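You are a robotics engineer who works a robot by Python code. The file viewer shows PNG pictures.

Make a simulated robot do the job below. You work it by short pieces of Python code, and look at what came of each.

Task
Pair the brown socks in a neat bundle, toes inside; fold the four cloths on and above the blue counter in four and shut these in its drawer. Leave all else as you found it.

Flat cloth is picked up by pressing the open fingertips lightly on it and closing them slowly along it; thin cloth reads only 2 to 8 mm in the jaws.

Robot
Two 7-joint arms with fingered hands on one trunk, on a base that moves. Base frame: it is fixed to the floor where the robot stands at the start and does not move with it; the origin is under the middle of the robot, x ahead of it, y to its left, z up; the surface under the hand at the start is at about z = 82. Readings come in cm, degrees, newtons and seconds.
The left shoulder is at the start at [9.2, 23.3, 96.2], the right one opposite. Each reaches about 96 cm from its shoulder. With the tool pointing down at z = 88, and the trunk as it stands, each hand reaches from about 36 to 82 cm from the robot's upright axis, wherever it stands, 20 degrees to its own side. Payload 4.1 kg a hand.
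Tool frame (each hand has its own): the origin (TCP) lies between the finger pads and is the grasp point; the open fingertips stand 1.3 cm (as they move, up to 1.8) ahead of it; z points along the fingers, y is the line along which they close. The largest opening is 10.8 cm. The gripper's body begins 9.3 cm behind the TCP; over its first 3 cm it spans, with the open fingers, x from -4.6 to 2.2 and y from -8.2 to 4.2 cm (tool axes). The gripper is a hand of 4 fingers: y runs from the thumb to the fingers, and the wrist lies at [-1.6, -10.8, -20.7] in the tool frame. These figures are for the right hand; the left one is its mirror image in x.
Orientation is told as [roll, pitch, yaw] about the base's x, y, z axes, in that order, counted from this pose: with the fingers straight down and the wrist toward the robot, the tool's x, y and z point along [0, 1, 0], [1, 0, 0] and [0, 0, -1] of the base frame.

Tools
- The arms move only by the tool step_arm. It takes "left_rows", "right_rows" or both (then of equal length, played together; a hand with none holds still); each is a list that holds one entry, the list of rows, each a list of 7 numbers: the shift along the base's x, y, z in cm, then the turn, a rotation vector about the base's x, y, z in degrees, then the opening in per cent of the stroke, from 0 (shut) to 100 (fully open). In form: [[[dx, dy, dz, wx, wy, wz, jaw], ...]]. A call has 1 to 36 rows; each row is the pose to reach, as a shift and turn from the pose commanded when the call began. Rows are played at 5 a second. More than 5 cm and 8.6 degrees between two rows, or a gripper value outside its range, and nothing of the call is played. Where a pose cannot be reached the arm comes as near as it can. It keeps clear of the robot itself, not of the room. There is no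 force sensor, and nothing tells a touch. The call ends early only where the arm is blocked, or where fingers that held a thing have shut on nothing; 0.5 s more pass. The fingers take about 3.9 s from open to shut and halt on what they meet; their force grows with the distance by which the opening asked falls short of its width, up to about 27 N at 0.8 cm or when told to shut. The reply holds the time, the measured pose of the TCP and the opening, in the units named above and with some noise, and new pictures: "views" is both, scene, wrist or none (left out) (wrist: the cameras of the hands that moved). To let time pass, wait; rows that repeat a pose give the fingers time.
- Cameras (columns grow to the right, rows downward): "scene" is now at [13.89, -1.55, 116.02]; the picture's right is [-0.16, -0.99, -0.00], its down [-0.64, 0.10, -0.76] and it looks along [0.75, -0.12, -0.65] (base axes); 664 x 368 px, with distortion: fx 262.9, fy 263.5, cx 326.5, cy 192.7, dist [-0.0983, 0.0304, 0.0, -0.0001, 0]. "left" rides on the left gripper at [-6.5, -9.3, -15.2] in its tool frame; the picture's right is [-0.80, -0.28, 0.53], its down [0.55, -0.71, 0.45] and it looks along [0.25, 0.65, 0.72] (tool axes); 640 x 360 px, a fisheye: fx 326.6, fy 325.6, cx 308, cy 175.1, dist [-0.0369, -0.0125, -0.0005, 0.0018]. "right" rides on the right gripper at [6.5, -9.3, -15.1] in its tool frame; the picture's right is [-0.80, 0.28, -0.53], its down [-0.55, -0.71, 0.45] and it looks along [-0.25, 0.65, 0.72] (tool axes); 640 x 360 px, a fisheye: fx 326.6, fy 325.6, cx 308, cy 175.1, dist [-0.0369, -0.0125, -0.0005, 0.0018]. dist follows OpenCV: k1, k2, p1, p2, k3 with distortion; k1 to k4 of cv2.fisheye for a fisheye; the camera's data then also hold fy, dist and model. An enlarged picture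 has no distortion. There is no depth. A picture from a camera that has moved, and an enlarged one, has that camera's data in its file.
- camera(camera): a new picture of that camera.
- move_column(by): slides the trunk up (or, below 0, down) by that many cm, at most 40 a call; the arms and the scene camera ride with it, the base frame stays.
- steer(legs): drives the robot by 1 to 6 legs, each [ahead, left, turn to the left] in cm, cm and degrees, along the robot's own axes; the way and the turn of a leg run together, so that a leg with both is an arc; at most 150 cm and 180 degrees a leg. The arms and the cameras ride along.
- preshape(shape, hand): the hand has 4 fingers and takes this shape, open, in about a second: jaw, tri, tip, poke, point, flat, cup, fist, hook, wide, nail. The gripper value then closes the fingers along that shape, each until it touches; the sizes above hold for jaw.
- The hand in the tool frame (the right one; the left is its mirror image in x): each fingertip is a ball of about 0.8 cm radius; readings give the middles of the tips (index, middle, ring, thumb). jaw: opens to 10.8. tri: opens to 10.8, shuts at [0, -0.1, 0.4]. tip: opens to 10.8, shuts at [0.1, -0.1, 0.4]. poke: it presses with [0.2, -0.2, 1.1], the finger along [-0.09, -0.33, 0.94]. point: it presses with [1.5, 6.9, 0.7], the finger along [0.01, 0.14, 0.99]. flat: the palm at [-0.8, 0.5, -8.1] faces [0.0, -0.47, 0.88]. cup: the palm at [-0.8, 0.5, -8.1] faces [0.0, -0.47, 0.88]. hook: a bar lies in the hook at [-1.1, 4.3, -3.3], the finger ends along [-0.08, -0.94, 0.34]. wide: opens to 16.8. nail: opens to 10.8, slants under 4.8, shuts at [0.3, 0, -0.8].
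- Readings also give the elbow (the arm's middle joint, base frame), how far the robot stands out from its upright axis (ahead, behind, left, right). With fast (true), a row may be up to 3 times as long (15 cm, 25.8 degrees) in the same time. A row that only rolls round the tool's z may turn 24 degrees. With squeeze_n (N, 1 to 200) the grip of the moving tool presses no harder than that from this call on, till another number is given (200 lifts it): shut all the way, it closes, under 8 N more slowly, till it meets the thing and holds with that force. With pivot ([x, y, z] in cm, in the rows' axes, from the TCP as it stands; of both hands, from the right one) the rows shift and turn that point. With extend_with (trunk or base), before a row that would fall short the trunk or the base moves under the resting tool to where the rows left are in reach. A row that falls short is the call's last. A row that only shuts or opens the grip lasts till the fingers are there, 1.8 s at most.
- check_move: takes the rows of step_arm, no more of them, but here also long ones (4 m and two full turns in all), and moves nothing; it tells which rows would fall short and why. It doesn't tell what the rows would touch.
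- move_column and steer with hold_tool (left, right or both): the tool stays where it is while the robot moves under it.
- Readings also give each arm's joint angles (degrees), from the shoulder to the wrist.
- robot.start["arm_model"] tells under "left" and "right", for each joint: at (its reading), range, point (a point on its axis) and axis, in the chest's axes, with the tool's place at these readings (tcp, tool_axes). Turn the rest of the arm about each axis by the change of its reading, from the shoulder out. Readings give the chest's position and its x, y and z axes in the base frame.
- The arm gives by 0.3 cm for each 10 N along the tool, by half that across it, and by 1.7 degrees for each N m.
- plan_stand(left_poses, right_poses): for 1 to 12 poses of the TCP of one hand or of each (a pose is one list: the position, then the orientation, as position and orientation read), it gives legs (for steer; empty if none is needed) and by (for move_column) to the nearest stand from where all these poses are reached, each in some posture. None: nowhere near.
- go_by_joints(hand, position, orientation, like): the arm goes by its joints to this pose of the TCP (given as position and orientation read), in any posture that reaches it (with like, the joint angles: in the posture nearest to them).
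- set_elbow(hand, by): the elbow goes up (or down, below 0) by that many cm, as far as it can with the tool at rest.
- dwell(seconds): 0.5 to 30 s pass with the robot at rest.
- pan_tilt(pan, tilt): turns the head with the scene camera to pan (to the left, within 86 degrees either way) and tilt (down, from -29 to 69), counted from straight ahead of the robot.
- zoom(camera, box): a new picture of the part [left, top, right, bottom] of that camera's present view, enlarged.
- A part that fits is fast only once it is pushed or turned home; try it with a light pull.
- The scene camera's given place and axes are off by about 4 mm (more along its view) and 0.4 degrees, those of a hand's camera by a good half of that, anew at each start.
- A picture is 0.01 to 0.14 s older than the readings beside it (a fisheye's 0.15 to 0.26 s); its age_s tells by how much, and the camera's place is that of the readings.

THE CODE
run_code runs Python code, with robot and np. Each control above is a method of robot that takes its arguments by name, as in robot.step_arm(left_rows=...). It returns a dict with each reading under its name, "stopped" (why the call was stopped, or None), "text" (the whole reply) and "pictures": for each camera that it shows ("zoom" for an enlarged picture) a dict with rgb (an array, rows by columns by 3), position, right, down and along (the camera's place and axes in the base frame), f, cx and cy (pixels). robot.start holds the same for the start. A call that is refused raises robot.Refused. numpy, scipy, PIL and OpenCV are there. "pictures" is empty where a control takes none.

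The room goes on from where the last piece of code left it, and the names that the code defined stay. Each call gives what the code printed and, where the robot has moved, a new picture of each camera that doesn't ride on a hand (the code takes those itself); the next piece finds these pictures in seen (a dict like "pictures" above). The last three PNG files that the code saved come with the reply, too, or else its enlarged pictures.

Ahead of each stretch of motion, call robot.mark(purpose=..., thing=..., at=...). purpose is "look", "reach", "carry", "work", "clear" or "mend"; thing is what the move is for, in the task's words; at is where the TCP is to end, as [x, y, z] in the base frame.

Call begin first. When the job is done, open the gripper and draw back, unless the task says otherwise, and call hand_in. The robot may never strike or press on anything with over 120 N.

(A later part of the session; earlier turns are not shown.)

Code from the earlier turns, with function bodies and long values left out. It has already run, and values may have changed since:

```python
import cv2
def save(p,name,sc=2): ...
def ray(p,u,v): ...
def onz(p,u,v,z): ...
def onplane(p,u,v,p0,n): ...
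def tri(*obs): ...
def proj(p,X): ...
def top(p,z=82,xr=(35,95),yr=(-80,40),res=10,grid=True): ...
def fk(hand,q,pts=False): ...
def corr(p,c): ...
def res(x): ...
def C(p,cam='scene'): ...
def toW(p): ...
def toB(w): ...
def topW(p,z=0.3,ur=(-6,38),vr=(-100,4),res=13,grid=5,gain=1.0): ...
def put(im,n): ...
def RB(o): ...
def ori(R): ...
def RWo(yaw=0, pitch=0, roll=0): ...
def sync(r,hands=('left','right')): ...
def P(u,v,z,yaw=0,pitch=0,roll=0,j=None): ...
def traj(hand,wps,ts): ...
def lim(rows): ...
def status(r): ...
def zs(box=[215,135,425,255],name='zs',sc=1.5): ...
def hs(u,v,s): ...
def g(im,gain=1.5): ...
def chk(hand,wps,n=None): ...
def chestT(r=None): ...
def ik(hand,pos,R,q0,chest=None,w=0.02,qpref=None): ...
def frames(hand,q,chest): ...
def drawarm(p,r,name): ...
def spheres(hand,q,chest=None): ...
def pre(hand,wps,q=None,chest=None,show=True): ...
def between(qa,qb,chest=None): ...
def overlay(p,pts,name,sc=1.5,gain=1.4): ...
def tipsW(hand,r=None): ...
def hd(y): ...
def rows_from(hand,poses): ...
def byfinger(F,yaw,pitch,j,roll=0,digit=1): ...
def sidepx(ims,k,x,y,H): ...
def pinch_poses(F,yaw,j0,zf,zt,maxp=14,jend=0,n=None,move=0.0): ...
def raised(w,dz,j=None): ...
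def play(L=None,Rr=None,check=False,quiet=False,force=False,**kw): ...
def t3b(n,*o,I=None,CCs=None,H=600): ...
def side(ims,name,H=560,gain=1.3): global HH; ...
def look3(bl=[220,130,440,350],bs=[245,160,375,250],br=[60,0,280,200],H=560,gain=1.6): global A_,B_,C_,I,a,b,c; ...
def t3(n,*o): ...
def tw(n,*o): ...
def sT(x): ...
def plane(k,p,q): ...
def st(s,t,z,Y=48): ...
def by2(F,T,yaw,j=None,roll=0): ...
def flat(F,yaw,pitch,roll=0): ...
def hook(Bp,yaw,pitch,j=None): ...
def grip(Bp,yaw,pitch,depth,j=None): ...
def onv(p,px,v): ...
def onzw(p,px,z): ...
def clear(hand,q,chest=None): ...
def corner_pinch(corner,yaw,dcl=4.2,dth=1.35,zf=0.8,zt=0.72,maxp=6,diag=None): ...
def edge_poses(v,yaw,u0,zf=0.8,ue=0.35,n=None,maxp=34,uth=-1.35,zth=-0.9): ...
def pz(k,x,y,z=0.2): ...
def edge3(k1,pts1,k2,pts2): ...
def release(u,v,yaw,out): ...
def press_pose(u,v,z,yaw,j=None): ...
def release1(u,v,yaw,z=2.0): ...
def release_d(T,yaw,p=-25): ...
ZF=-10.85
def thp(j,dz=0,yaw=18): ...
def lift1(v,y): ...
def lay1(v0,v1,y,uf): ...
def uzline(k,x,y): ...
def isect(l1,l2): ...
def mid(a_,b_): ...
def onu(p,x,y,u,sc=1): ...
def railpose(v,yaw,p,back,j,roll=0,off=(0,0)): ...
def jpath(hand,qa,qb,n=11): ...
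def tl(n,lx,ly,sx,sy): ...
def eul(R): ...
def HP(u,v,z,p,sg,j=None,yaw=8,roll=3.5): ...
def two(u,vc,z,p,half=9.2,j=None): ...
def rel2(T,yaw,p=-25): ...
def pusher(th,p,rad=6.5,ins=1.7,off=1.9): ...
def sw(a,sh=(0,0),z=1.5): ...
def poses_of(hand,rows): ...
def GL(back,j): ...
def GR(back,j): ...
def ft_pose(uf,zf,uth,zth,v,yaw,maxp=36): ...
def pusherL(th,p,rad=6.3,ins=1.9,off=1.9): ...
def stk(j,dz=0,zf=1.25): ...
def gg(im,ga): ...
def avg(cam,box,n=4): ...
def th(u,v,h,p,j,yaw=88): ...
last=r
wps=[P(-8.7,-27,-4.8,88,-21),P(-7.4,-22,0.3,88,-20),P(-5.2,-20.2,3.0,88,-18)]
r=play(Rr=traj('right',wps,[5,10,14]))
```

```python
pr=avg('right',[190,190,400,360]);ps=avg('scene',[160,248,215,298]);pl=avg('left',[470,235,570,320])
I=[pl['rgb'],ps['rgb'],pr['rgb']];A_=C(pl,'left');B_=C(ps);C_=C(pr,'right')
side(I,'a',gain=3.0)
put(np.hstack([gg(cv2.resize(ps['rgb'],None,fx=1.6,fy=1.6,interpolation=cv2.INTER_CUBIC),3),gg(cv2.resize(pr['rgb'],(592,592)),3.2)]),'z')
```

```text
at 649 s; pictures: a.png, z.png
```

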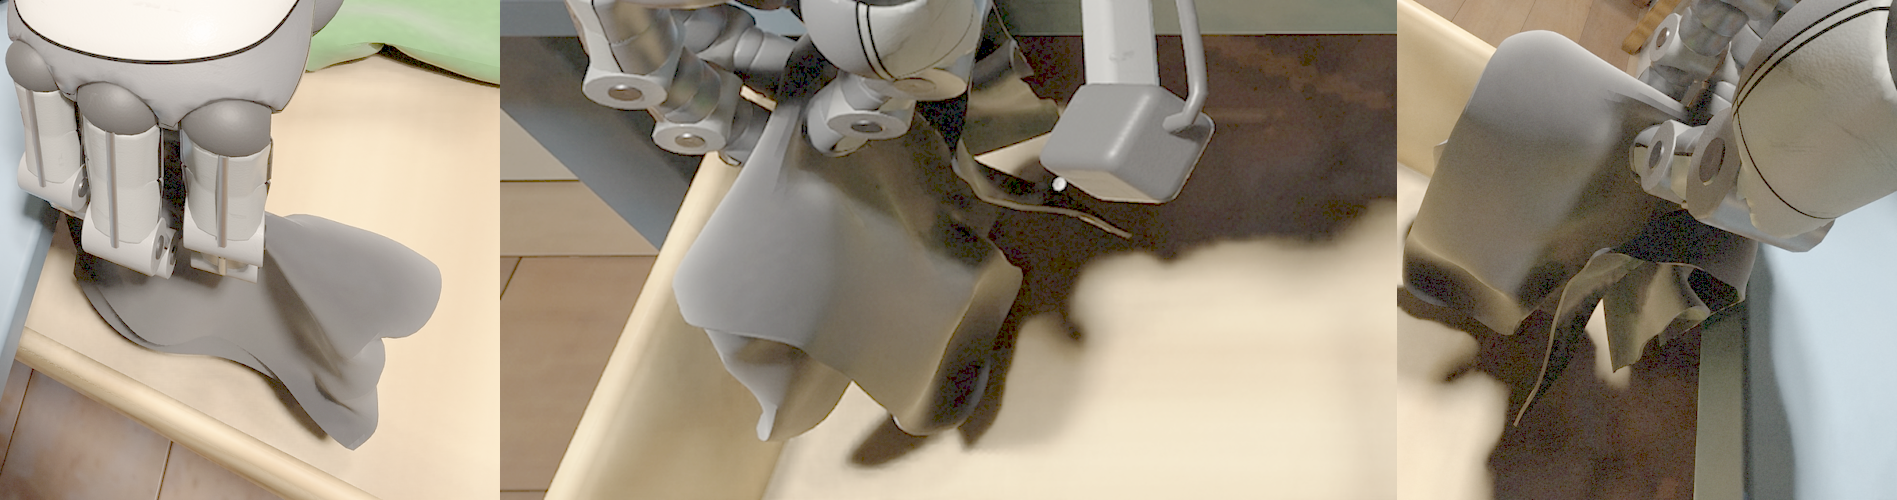

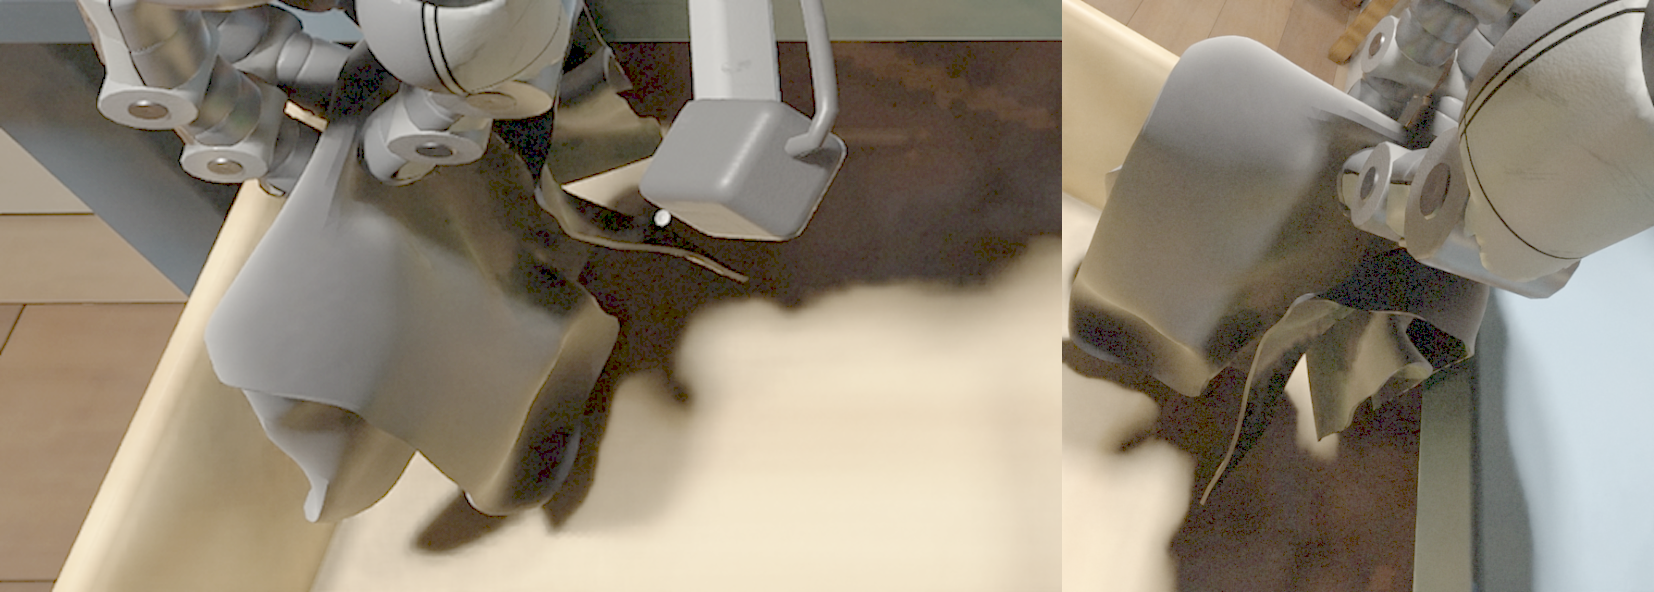

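```python
t3('L4 tip',(1,1131,236),(2,1517,426))
t3('L4 bend',(1,960,165),(2,1606,250))
t3('bottom half corner',(1,1020,270),(2,1513,333))
t3('bottom near fold',(1,915,430),(2,1404,278))
t3('top near',(1,766,440),(0,355,447))
t3('spine near',(1,675,280),(0,440,280))
t3('spine far',(1,1012,42),(2,1743,300))
for z in (-10.8,-9,-7): print(z,pz(1,1131,236,z),pz(2,1517,426,z))
print(toW(C_['position']),toW(B_['position']))
```

```text
L4 tip [ -2.99 -23.7   -8.6 ] [0.1, 0.1]
L4 bend [ -5.47 -23.2    0.69] [0.03, 0.03]
bottom half corner [ -3.6  -20.23  -9.7 ] [0.1, 0.1]
bottom near fold [ -8.15 -19.07 -10.39] [0.57, 0.57]
top near [ -9.56 -16.33  -7.08] [0.01, 0.01]
spine near [-10.35 -19.82   4.5 ] [0.04, 0.04]
spine far [ -4.03 -25.66   4.53] [0.15, 0.15]
-10.8 [ -1.99 -22.52 -10.8 ] [ -2.06 -22.82 -10.8 ]
-9 [ -2.84 -23.41  -9.  ] [ -2.77 -23.61  -9.  ]
-7 [ -3.8  -24.41  -7.  ] [ -3.57 -24.5   -7.  ]
[-12.01 -33.87  14.21] [-35.26 -57.27  58.94]
at 649 s; pictures: none, as the robot has not moved
```

```python
W0=P(-5.8,-20.2,2.8,116,-18)
wps=[W0,P(-6.5,-20.6,0.5,114,-18),P(-8.8,-22.5,-2,103,-19),P(-11,-26,-4.8,90,-20),P(-11.5,-28.5,-7.2,85,-21),P(-11.6,-30,-9,84,-22)]
Q=pre('right',wps)
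print(chk('right',wps))
print([between(last['left_joint angles'],q) for q in Q])
```

```text
r [  86   -6 -110   56   -2   32   80] 0.0 {'top': (5.2, 'thumb'), 'dL': (5.9, 'tcp'), 'socks': (3.5, 'thumb')}
r [  84   -6 -111   58   -1   28   79] 0.0 {'top': (3.9, 'thumb'), 'dL': (4.4, 'tcp'), 'socks': (1.8, 'wrist')}
r [  79    0 -109   74   -1    7   78] 0.0 {'top': (4.6, 'wrist'), 'dL': (5.3, 'tcp'), 'socks': (4.3, 'flange')}
r [  71    5 -109   85  -15  -12   90] 0.0 {'top': (5.9, 'wrist'), 'dfront': (5.9, 'thumb')}
r [  66    7 -110   87  -24  -18   97] 0.0 {'dfront': (3.8, 'cam'), 'dfloor': (4.9, 'thumb')}
r [  63    9 -110   86  -32  -17  102] 0.0 {'top': (5.9, 'wrist'), 'dfront': (1.7, 'cam'), 'dfloor': (3.0, 'thumb')}
['every row is in reach']
[(11.3, 'tcp', 'palm'), (13.5, 'tcp', 'palm'), (17.9, 'tcp', 'palm'), (23.2, 'tcp', 'knuckle'), (26.6, 'tcp', 'knuckle'), (28.9, 'tcp', 'knuckle')]
at 649 s; pictures: scene
```

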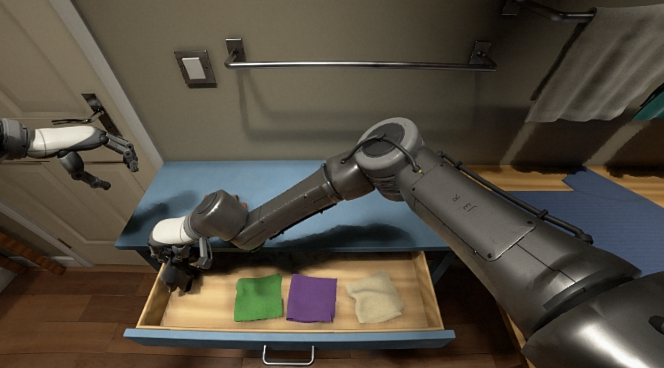

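```python
wps=[P(-5.9,-20.2,2.8,112,-13),P(-6.3,-20.4,1.3,116,-12)]
Q=pre('right',wps)
robot.mark(purpose='mend',thing='black cloth',at=[float(x) for x in wps[-1][0]])
r=play(Rr=traj('right',wps,[5,8]))
pr=avg('right',[190,170,400,360]);ps=avg('scene',[160,248,215,298]);pl=avg('left',[470,235,570,320])
I=[pl['rgb'],ps['rgb'],pr['rgb']];A_=C(pl,'left');B_=C(ps);C_=C(pr,'right')
side(I,'a',gain=3.0)
```

```text
r [  89   -6 -110   59   -8   27   91] 0.0 {'top': (5.9, 'thumb'), 'dL': (5.9, 'tcp'), 'socks': (4.2, 'thumb')}
r [  88   -8 -111   54   -8   32   88] 0.0 {'top': (4.8, 'thumb'), 'dL': (4.7, 'tcp'), 'socks': (3.9, 'wrist')}
left W [  4.06 -12.94  21.96] rpy [  0.1   -9.8  -39.91] w 4.71 err [ 0.06  0.06 -0.04] elbowW [-38.56   2.61  51.1 ] q [107.8, 110.3, -116.8, 121.6, 119.5, -30.3, -26.7]
   tipsW [[5.84, -15.59, 22.09], [7.09, -14.26, 22.2], [8.23, -12.85, 22.63], [1.9, -10.71, 21.12]]
right W [ -6.23 -20.52   1.27] rpy [  0.4  -12.1  115.69] w 0.65 err [ 0.07 -0.12 -0.03] elbowW [ -6.21 -63.03  34.  ] q [91.1, -8.0, -115.4, 57.3, 1.6, 29.9, 83.1]
   tipsW [[-7.46, -20.06, 1.06], [-5.85, -19.06, 1.08], [-4.08, -18.81, 1.29], [-6.06, -21.09, 0.93]]
t 651.0 stopped None chest [-48.47 -57.1   38.08]
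at 651 s; pictures: scene, a.png
```

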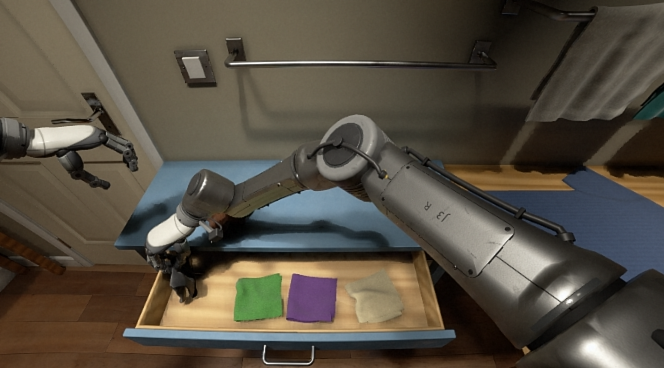

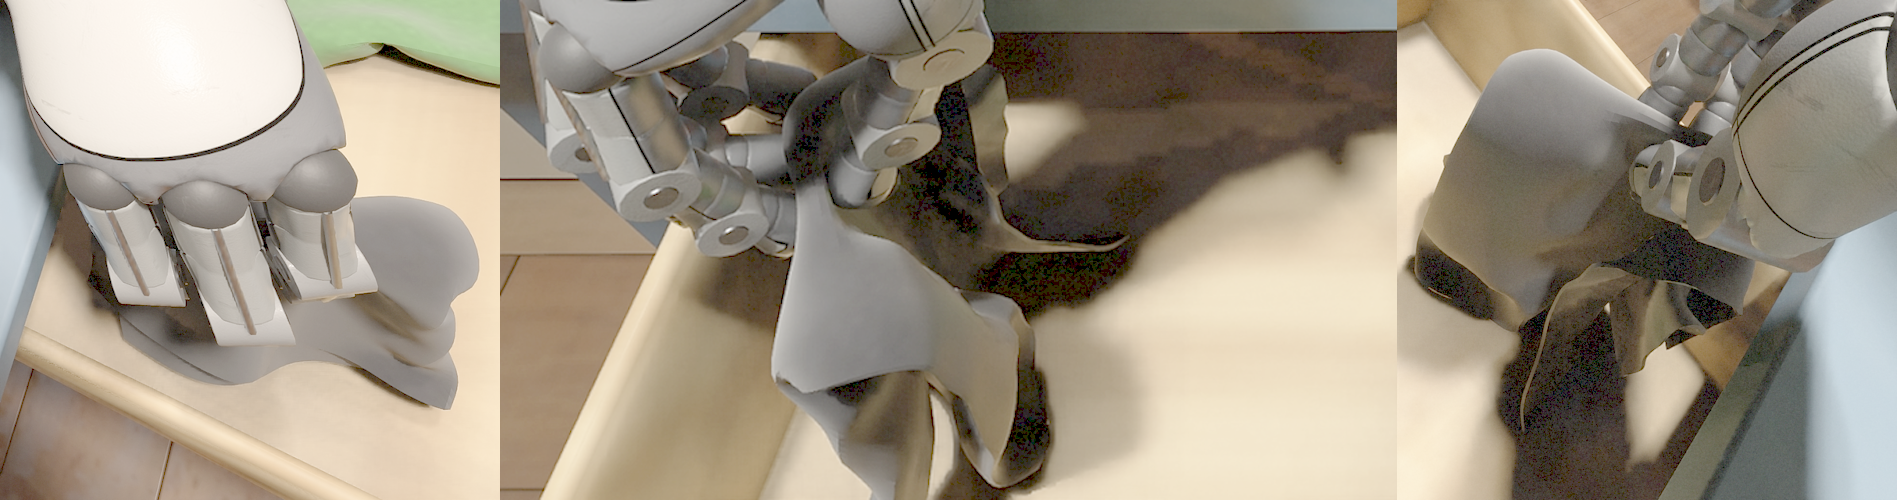

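```python
t3('L4 tip',(1,1130,238),(2,1523,430))
t3('L4 bend',(1,1000,205),(2,1600,265))
t3('near bottom',(1,1000,486),(2,1415,280))
t3('hem',(1,1012,296),(2,1514,328))
t3('L3 tip',(1,1005,190),(2,1627,374))
t3('spine far',(1,990,66),(2,1744,308))
print(pz(1,1130,238,-10.7),pz(2,1523,430,-10.7))
```

```text
L4 tip [ -2.28 -22.83 -10.51] [0.09, 0.09]
L4 bend [ -5.33 -23.06  -1.67] [0.31, 0.31]
near bottom [ -9.07 -21.31 -12.11] [0.66, 0.66]
hem [ -5.18 -21.58  -8.29] [0.5, 0.5]
L3 tip [ -0.56 -18.25 -10.72] [0.05, 0.05]
spine far [ -2.73 -23.23   1.69] [0.56, 0.56]
[ -2.17 -22.63 -10.7 ] [ -2.24 -22.84 -10.7 ]
at 651 s; pictures: none, as the robot has not moved
```

```python
wps=[P(-5.9,-19.3,2.7,115,-12),P(-5.6,-17.9,2.5,114,-12),P(-5.9,-18.1,0.7,113,-12),P(-8.4,-20.6,-1.7,103,-16),P(-10.6,-25,-4.6,91,-20)]
Q=pre('right',wps);print([between(last['left_joint angles'],q) for q in Q])
robot.mark(purpose='mend',thing='black cloth',at=[float(x) for x in wps[-1][0]])
r=play(Rr=traj('right',wps,[2,5,8,13,19]))
pr=avg('right',[170,150,400,360]);ps=avg('scene',[160,265,230,325]);pl=avg('left',[485,220,595,320])
I=[pl['rgb'],ps['rgb'],pr['rgb']];A_=C(pl,'left');B_=C(ps);C_=C(pr,'right')
side(I,'a',gain=3.0)
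```

```text
r [  92   -9 -115   55    1   31   85] 0.0 {'top': (5.8, 'thumb'), 'dL': (5.4, 'tcp'), 'socks': (4.0, 'thumb')}
r [  92  -12 -115   51    2   32   86] 0.0 {'top': (5.5, 'thumb'), 'dL': (4.8, 'tcp'), 'socks': (3.8, 'thumb')}
r [  90  -12 -116   51    2   30   85] 0.0 {'top': (4.2, 'thumb'), 'dL': (3.1, 'tcp'), 'socks': (3.3, 'wrist')}
r [  84   -4 -112   70    4    8   80] 0.0 {'top': (5.4, 'thumb'), 'dL': (3.5, 'tcp'), 'socks': (3.1, 'wrist')}
r [  72    4 -109   82  -17  -10   93] 0.0 {'top': (5.0, 'wrist')}
[(10.5, 'tcp', 'palm'), (9.9, 'tcp', 'palm'), (11.4, 'tcp', 'flange'), (16.2, 'tcp', 'palm'), (22.4, 'tcp', 'knuckle')]
left W [  4.05 -12.95  21.96] rpy [  0.1   -9.8  -39.91] w 4.71 err [ 0.05  0.05 -0.04] elbowW [-38.46   2.59  51.3 ] q [107.6, 110.2, -116.9, 121.5, 119.7, -30.0, -27.1]
   tipsW [[5.84, -15.6, 22.09], [7.09, -14.27, 22.2], [8.23, -12.86, 22.63], [1.9, -10.72, 21.12]]
right W [-10.58 -25.17  -4.61] rpy [  0.   -20.1   90.89] w 0.65 err [ 0.02 -0.17 -0.01] elbowW [ -5.27 -73.07  25.1 ] q [73.0, 3.4, -109.4, 81.8, -21.3, -9.6, 98.7]
   tipsW [[-11.49, -24.22, -4.69], [-9.62, -24.0, -4.63], [-7.91, -24.54, -4.49], [-10.66, -25.71, -5.03]]
t 655.9 stopped None chest [-48.49 -57.17  38.24]
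at 656 s; pictures: scene, a.png
```

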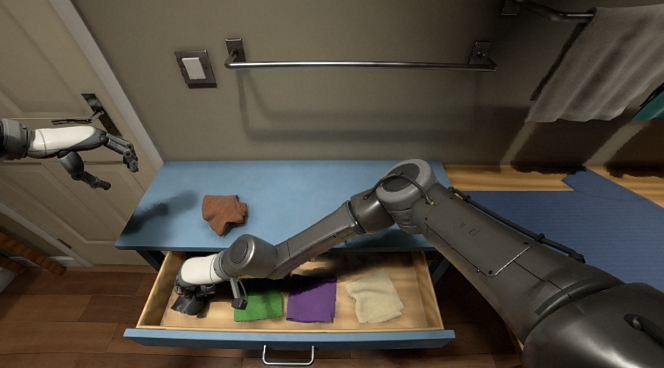

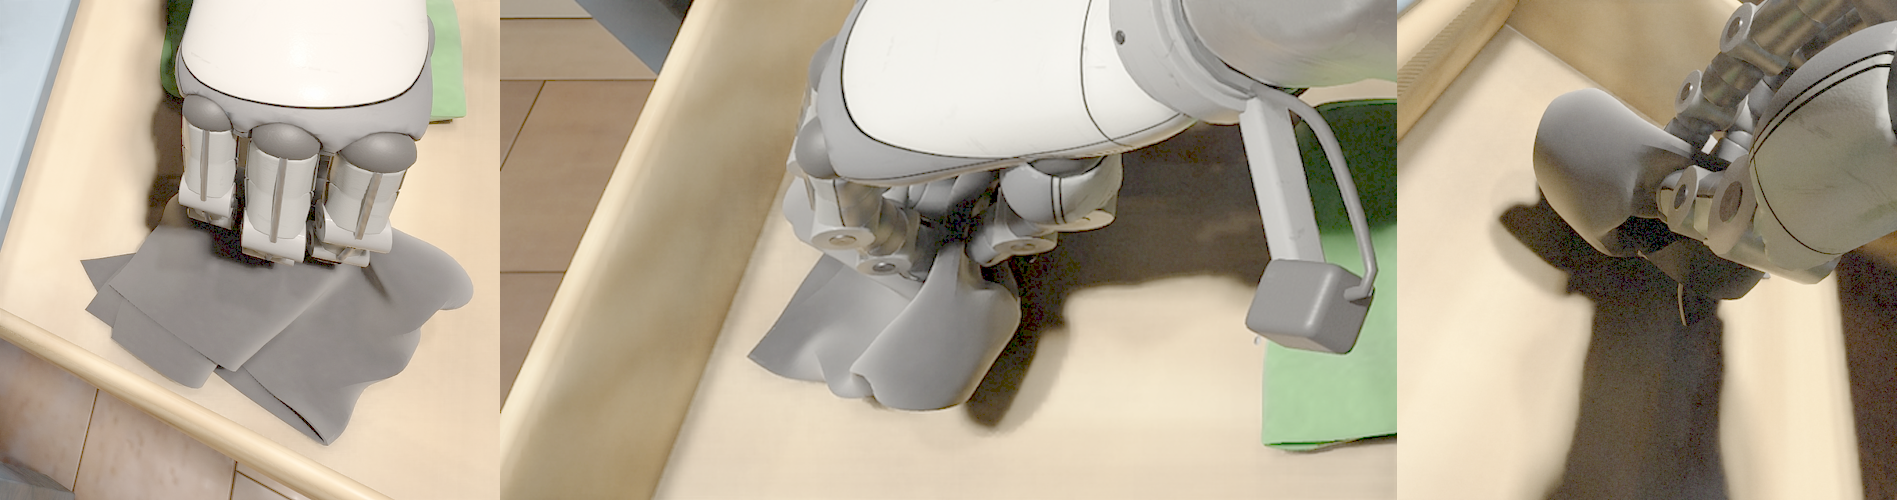

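```python
pr=avg('right',[250,215,370,315],5);ps=avg('scene',[168,285,213,322]);pl=avg('left',[495,250,590,320])
I=[pl['rgb'],ps['rgb'],pr['rgb']];A_=C(pl,'left');B_=C(ps);C_=C(pr,'right')
put(np.hstack([gg(cv2.resize(pl['rgb'],(900,900),interpolation=cv2.INTER_CUBIC),2.6),gg(cv2.resize(pr['rgb'],(900,900),interpolation=cv2.INTER_CUBIC),3.6)]),'z')
T=[topW(p,z=ZF+0.3,ur=(-20,2),vr=(-32,-13),res=32,grid=2,gain=2.6) for p in (A_,B_,C_)]
put(np.hstack(T),'t')
```

```text
at 656 s; pictures: z.png, t.png
```

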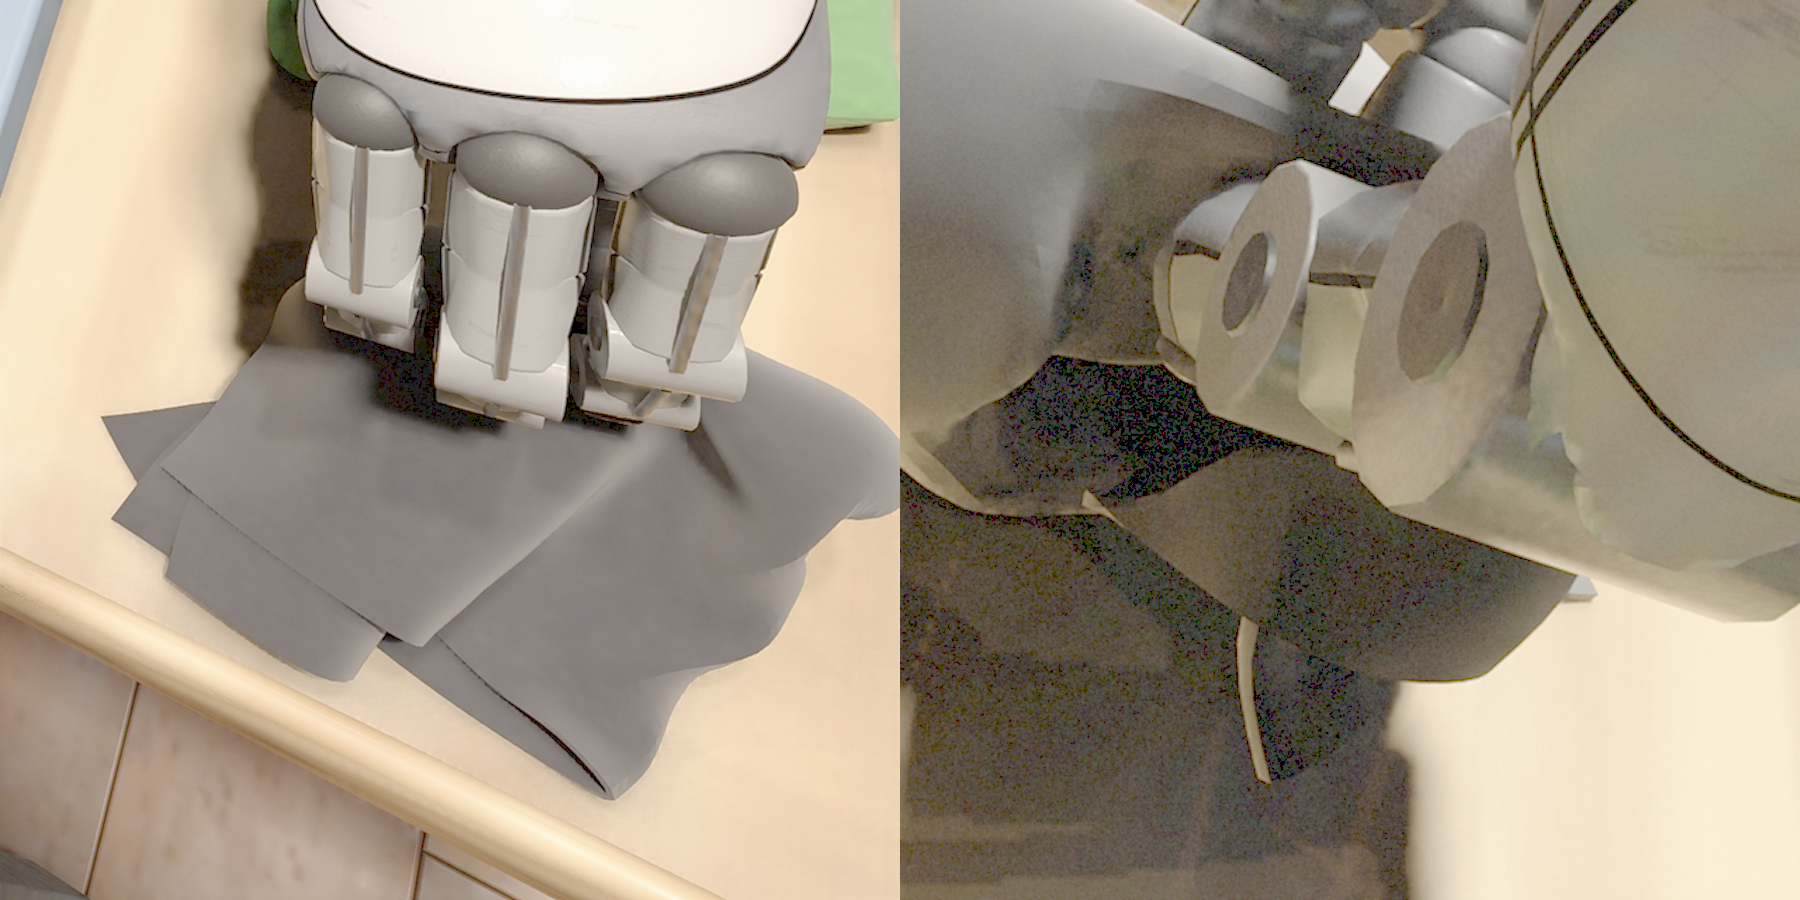

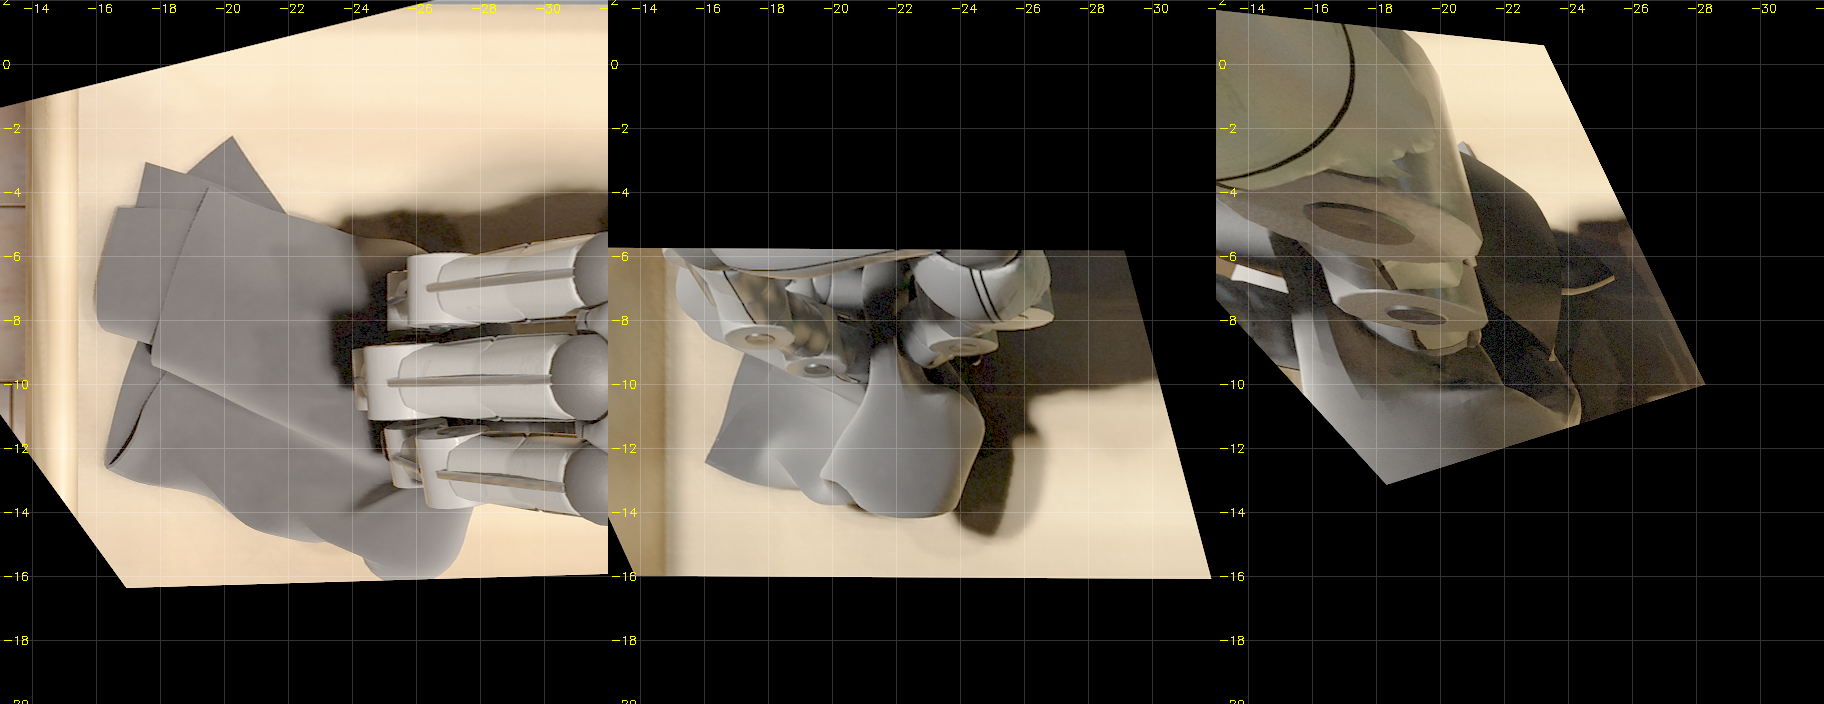

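```python
pr=avg('right',[205,175,325,295],6);ps=avg('scene',[178,290,210,320],5)
put(np.hstack([gg(cv2.resize(ps['rgb'],None,fx=1.6,fy=1.6,interpolation=cv2.INTER_CUBIC),3.4),gg(cv2.resize(pr['rgb'],(592,592),interpolation=cv2.INTER_CUBIC),3.8)]),'z')
```

```text
at 656 s; pictures: z.png
```

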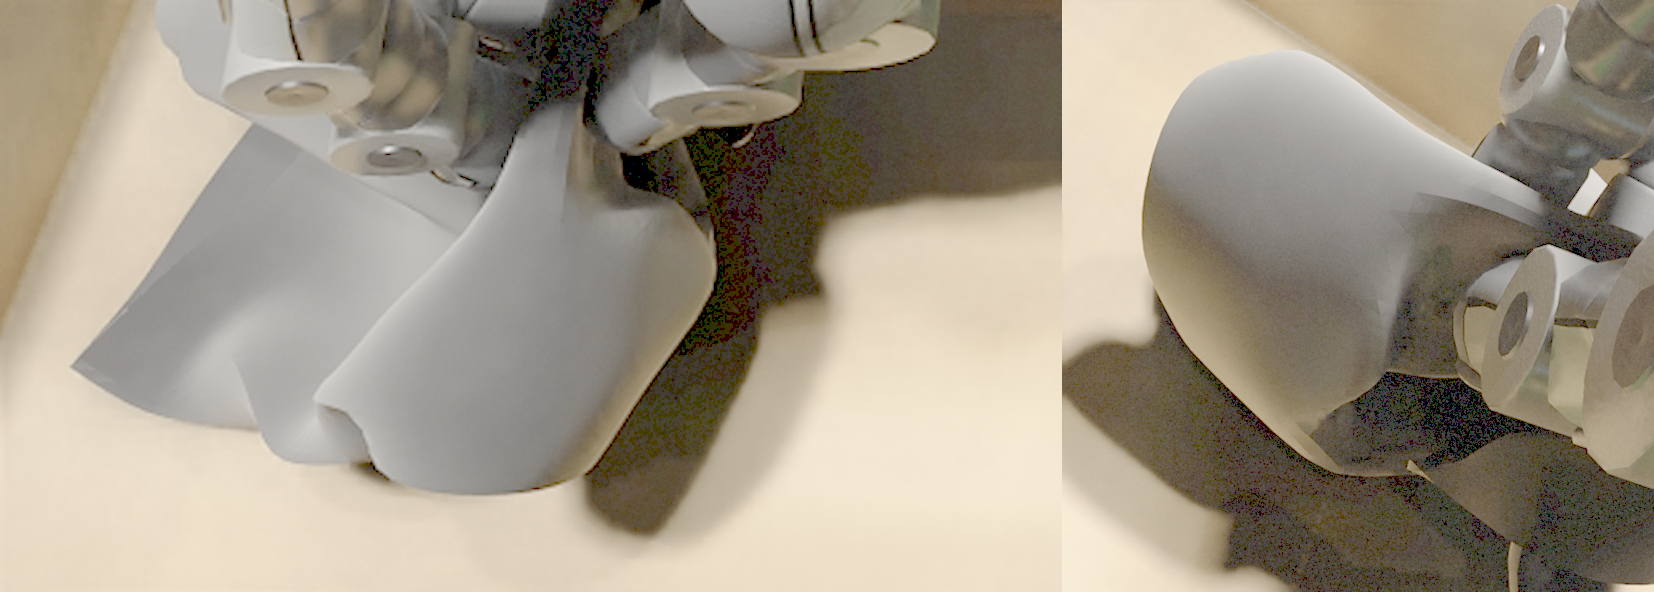

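```python
wps=[P(-10.3,-28,-5.4,94,-20),P(-10.3,-31,-6.5,96,-20)]
Q=pre('right',wps+[P(-11.8,-31,-9,94,-19)])
robot.mark(purpose='mend',thing='black cloth',at=[float(x) for x in wps[-1][0]])
r=play(Rr=traj('right',wps,[4,8]))
def look4(bl,bs,br,gain=3.0,n=3):
    global I,A_,B_,C_
    pr=avg('right',br,n);ps=avg('scene',bs,n);pl=avg('left',bl,n)
    I=[pl['rgb'],ps['rgb'],pr['rgb']];A_=C(pl,'left');B_=C(ps);C_=C(pr,'right')
    side(I,'a',gain=gain)
look4([490,205,595,305],[175,275,240,327],[200,165,370,335])
T=[topW(p,z=ZF+0.3,ur=(-20,2),vr=(-36,-15),res=28,grid=2,gain=2.6) for p in (A_,B_,C_)]
put(np.hstack(T),'t')
```

```text
r [  70    7 -108   82  -25   -4   97] 0.0 {'top': (3.1, 'wrist')}
r [  67   11 -107   84  -28   -1   94] 0.0 {'top': (2.1, 'wrist'), 'dfront': (5.6, 'cam'), 'dfloor': (5.6, 'thumb')}
r [  66   10 -109   84  -28   -5   95] 0.0 {'top': (3.3, 'wrist'), 'dfront': (2.7, 'cam'), 'dfloor': (3.2, 'thumb')}
left W [  4.05 -12.95  21.96] rpy [  0.1   -9.8  -39.91] w 4.71 err [ 0.05  0.05 -0.04] elbowW [-38.46   2.59  51.2 ] q [107.6, 110.2, -116.9, 121.5, 119.8, -30.0, -27.2]
   tipsW [[5.83, -15.6, 22.09], [7.08, -14.27, 22.2], [8.22, -12.86, 22.63], [1.89, -10.72, 21.12]]
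right W [-10.26 -31.17  -6.52] rpy [  0.   -20.    95.69] w 0.65 err [ 0.04 -0.17 -0.02] elbowW [ -5.32 -78.93  23.  ] q [67.8, 11.2, -107.7, 85.2, -25.7, -2.5, 92.8]
   tipsW [[-11.26, -30.3, -6.6], [-9.4, -29.92, -6.55], [-7.66, -30.32, -6.4], [-10.3, -31.72, -6.94]]
t 658.1 stopped None chest [-48.49 -57.19  38.24]
at 658 s; pictures: scene, a.png, t.png
```

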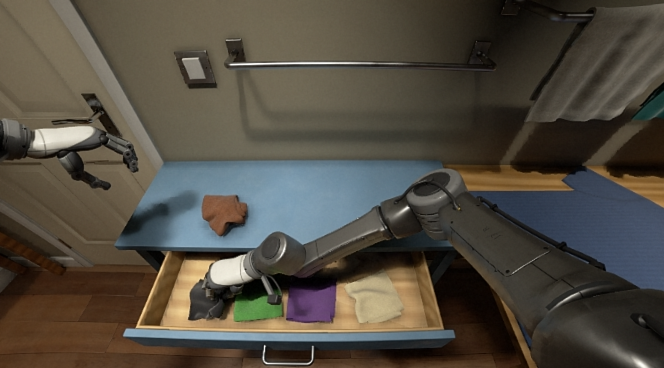

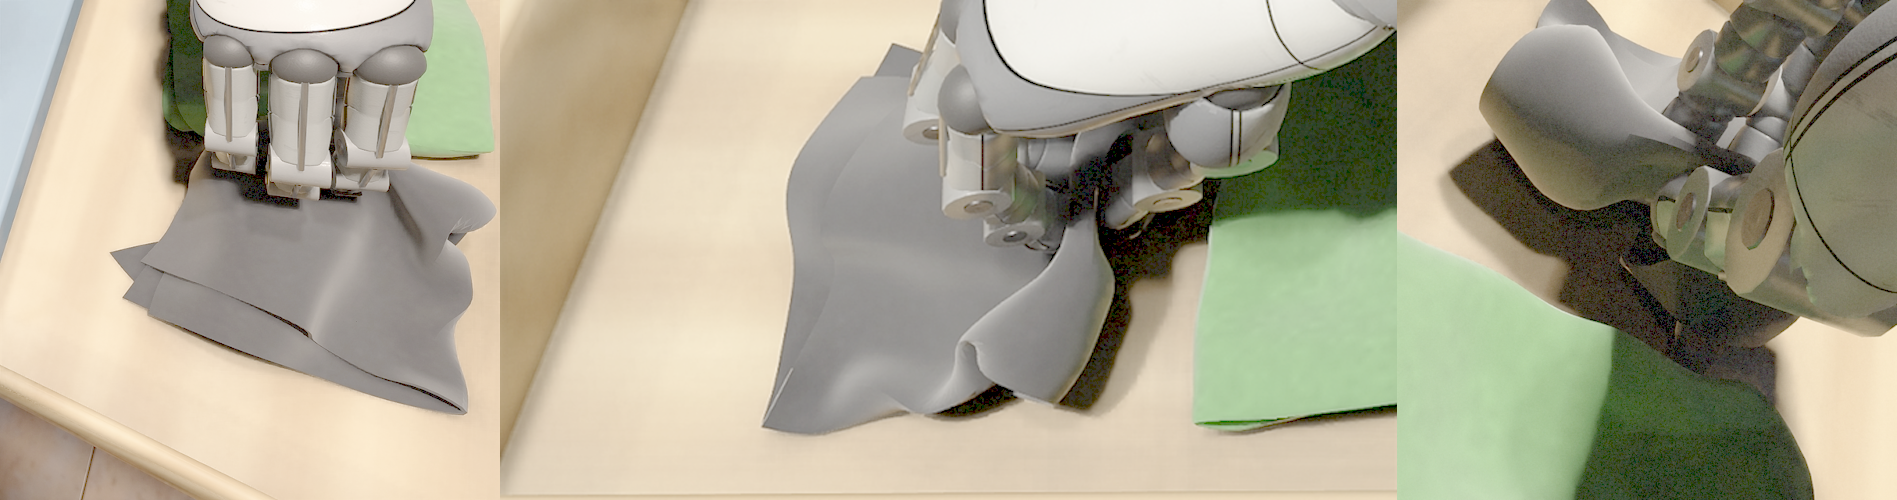

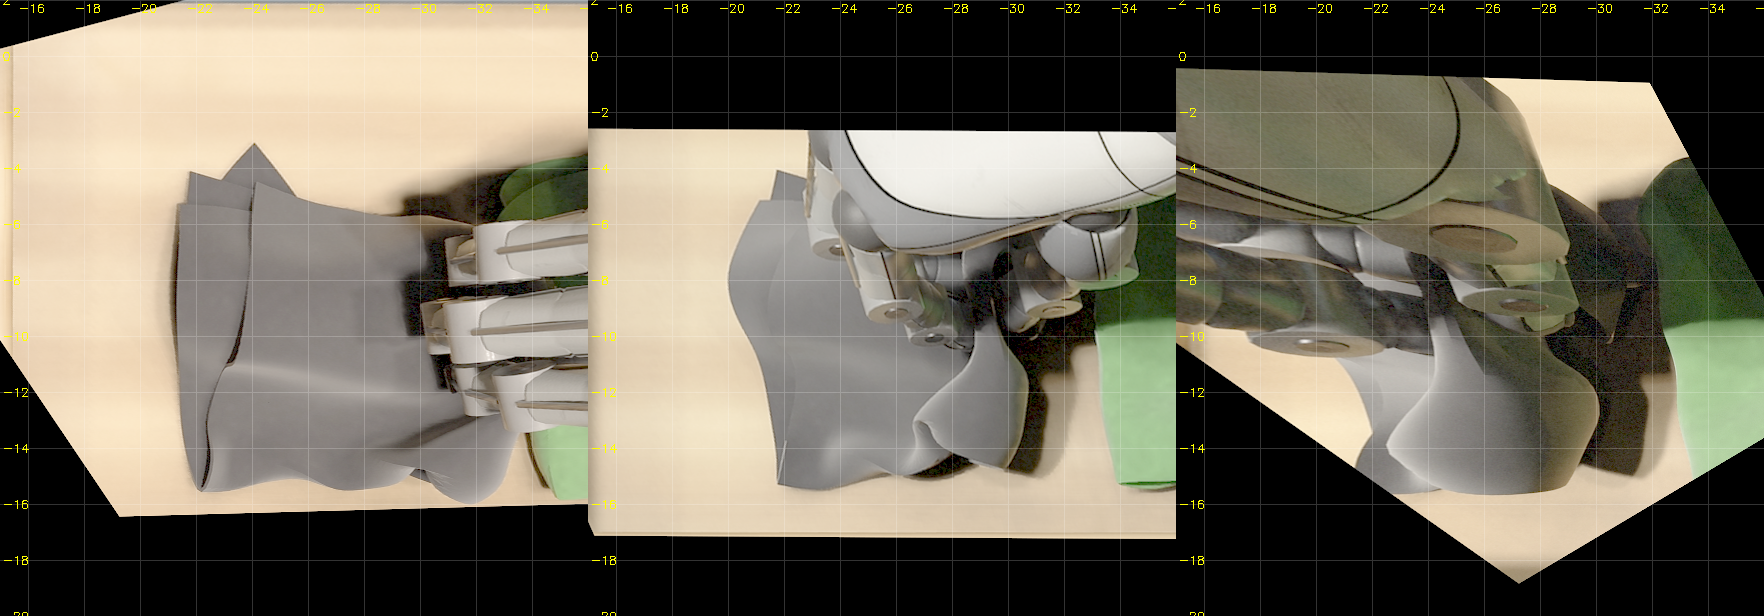

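```python
wps=[P(-8.8,-29.2,-4.9,90,-18),P(-6.9,-28.6,-5.3,85,-16),P(-6.8,-29.3,-7.6,85,-16),P(-9.6,-30.6,-8.2,89,-18),P(-12.4,-31.3,-8.9,93,-19)]
Q=pre('right',wps)
print(chk('right',wps))
pr=avg('right',[255,215,365,325],8)
put(gg(cv2.resize(pr['rgb'],(900,900),interpolation=cv2.INTER_CUBIC),4.0),'z')
```

```text
r [  73    9 -110   87  -15  -10   91] 0.0 {'top': (4.3, 'wrist'), 'socks': (5.8, 'palm')}
r [  74    7 -111   86   -8  -14   90] 0.0 {'top': (2.7, 'knuckle'), 'socks': (4.0, 'knuckle')}
r [  71    7 -111   83  -13  -12   91] 0.0 {'top': (1.9, 'knuckle'), 'dfront': (5.9, 'cam'), 'dfloor': (4.9, 'thumb'), 'socks': (3.9, 'knuckle')}
r [  68    9 -110   85  -21  -10   93] 0.0 {'top': (3.5, 'wrist'), 'dfront': (4.1, 'cam'), 'dfloor': (4.1, 'thumb')}
r [  65   10 -110   86  -25   -8   93] 0.0 {'top': (4.6, 'wrist'), 'dfront': (2.6, 'cam'), 'dfloor': (3.3, 'thumb')}
['every row is in reach']
at 658 s; pictures: scene, z.png
```

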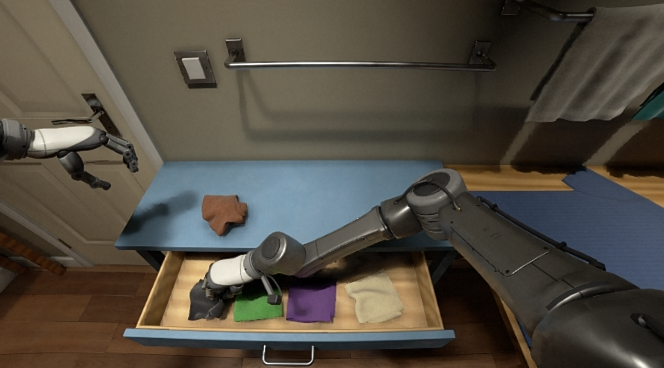

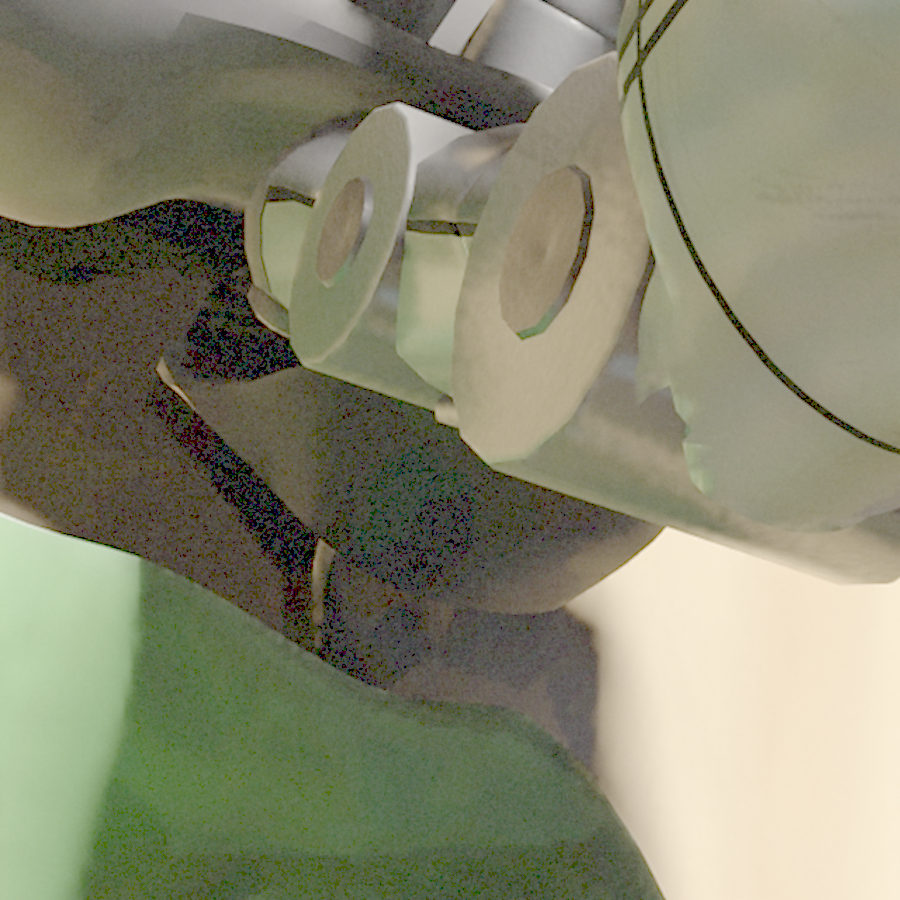

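```python
robot.mark(purpose='mend',thing='black cloth',at=[float(x) for x in wps[3][0]])
r=play(Rr=traj('right',wps[:4],[3,6,10,15]))
look4([490,205,595,305],[175,270,240,322],[200,165,390,355],gain=3.2)
T=[topW(p,z=ZF+0.3,ur=(-20,2),vr=(-36,-15),res=28,grid=2,gain=2.8) for p in (A_,B_,C_)]
put(np.hstack(T),'t')
```

```text
left W [  4.05 -12.93  21.95] rpy [  0.1   -9.8  -39.91] w 4.71 err [ 0.05  0.07 -0.05] elbowW [-38.46   2.59  51.2 ] q [107.7, 110.2, -116.9, 121.5, 119.8, -30.1, -27.1]
   tipsW [[5.83, -15.58, 22.08], [7.08, -14.25, 22.19], [8.22, -12.84, 22.62], [1.9, -10.7, 21.11]]
right W [ -9.56 -30.74  -8.24] rpy [  0.   -18.    88.89] w 0.65 err [ 0.04 -0.14 -0.04] elbowW [ -5.2  -77.43  23.41] q [69.4, 9.1, -111.4, 84.5, -26.4, -10.3, 100.2]
   tipsW [[-10.44, -29.76, -8.36], [-8.56, -29.6, -8.31], [-6.87, -30.19, -8.14], [-9.68, -31.43, -8.62]]
t 661.6 stopped None chest [-48.49 -57.17  38.16]
at 662 s; pictures: scene, a.png, t.png
```

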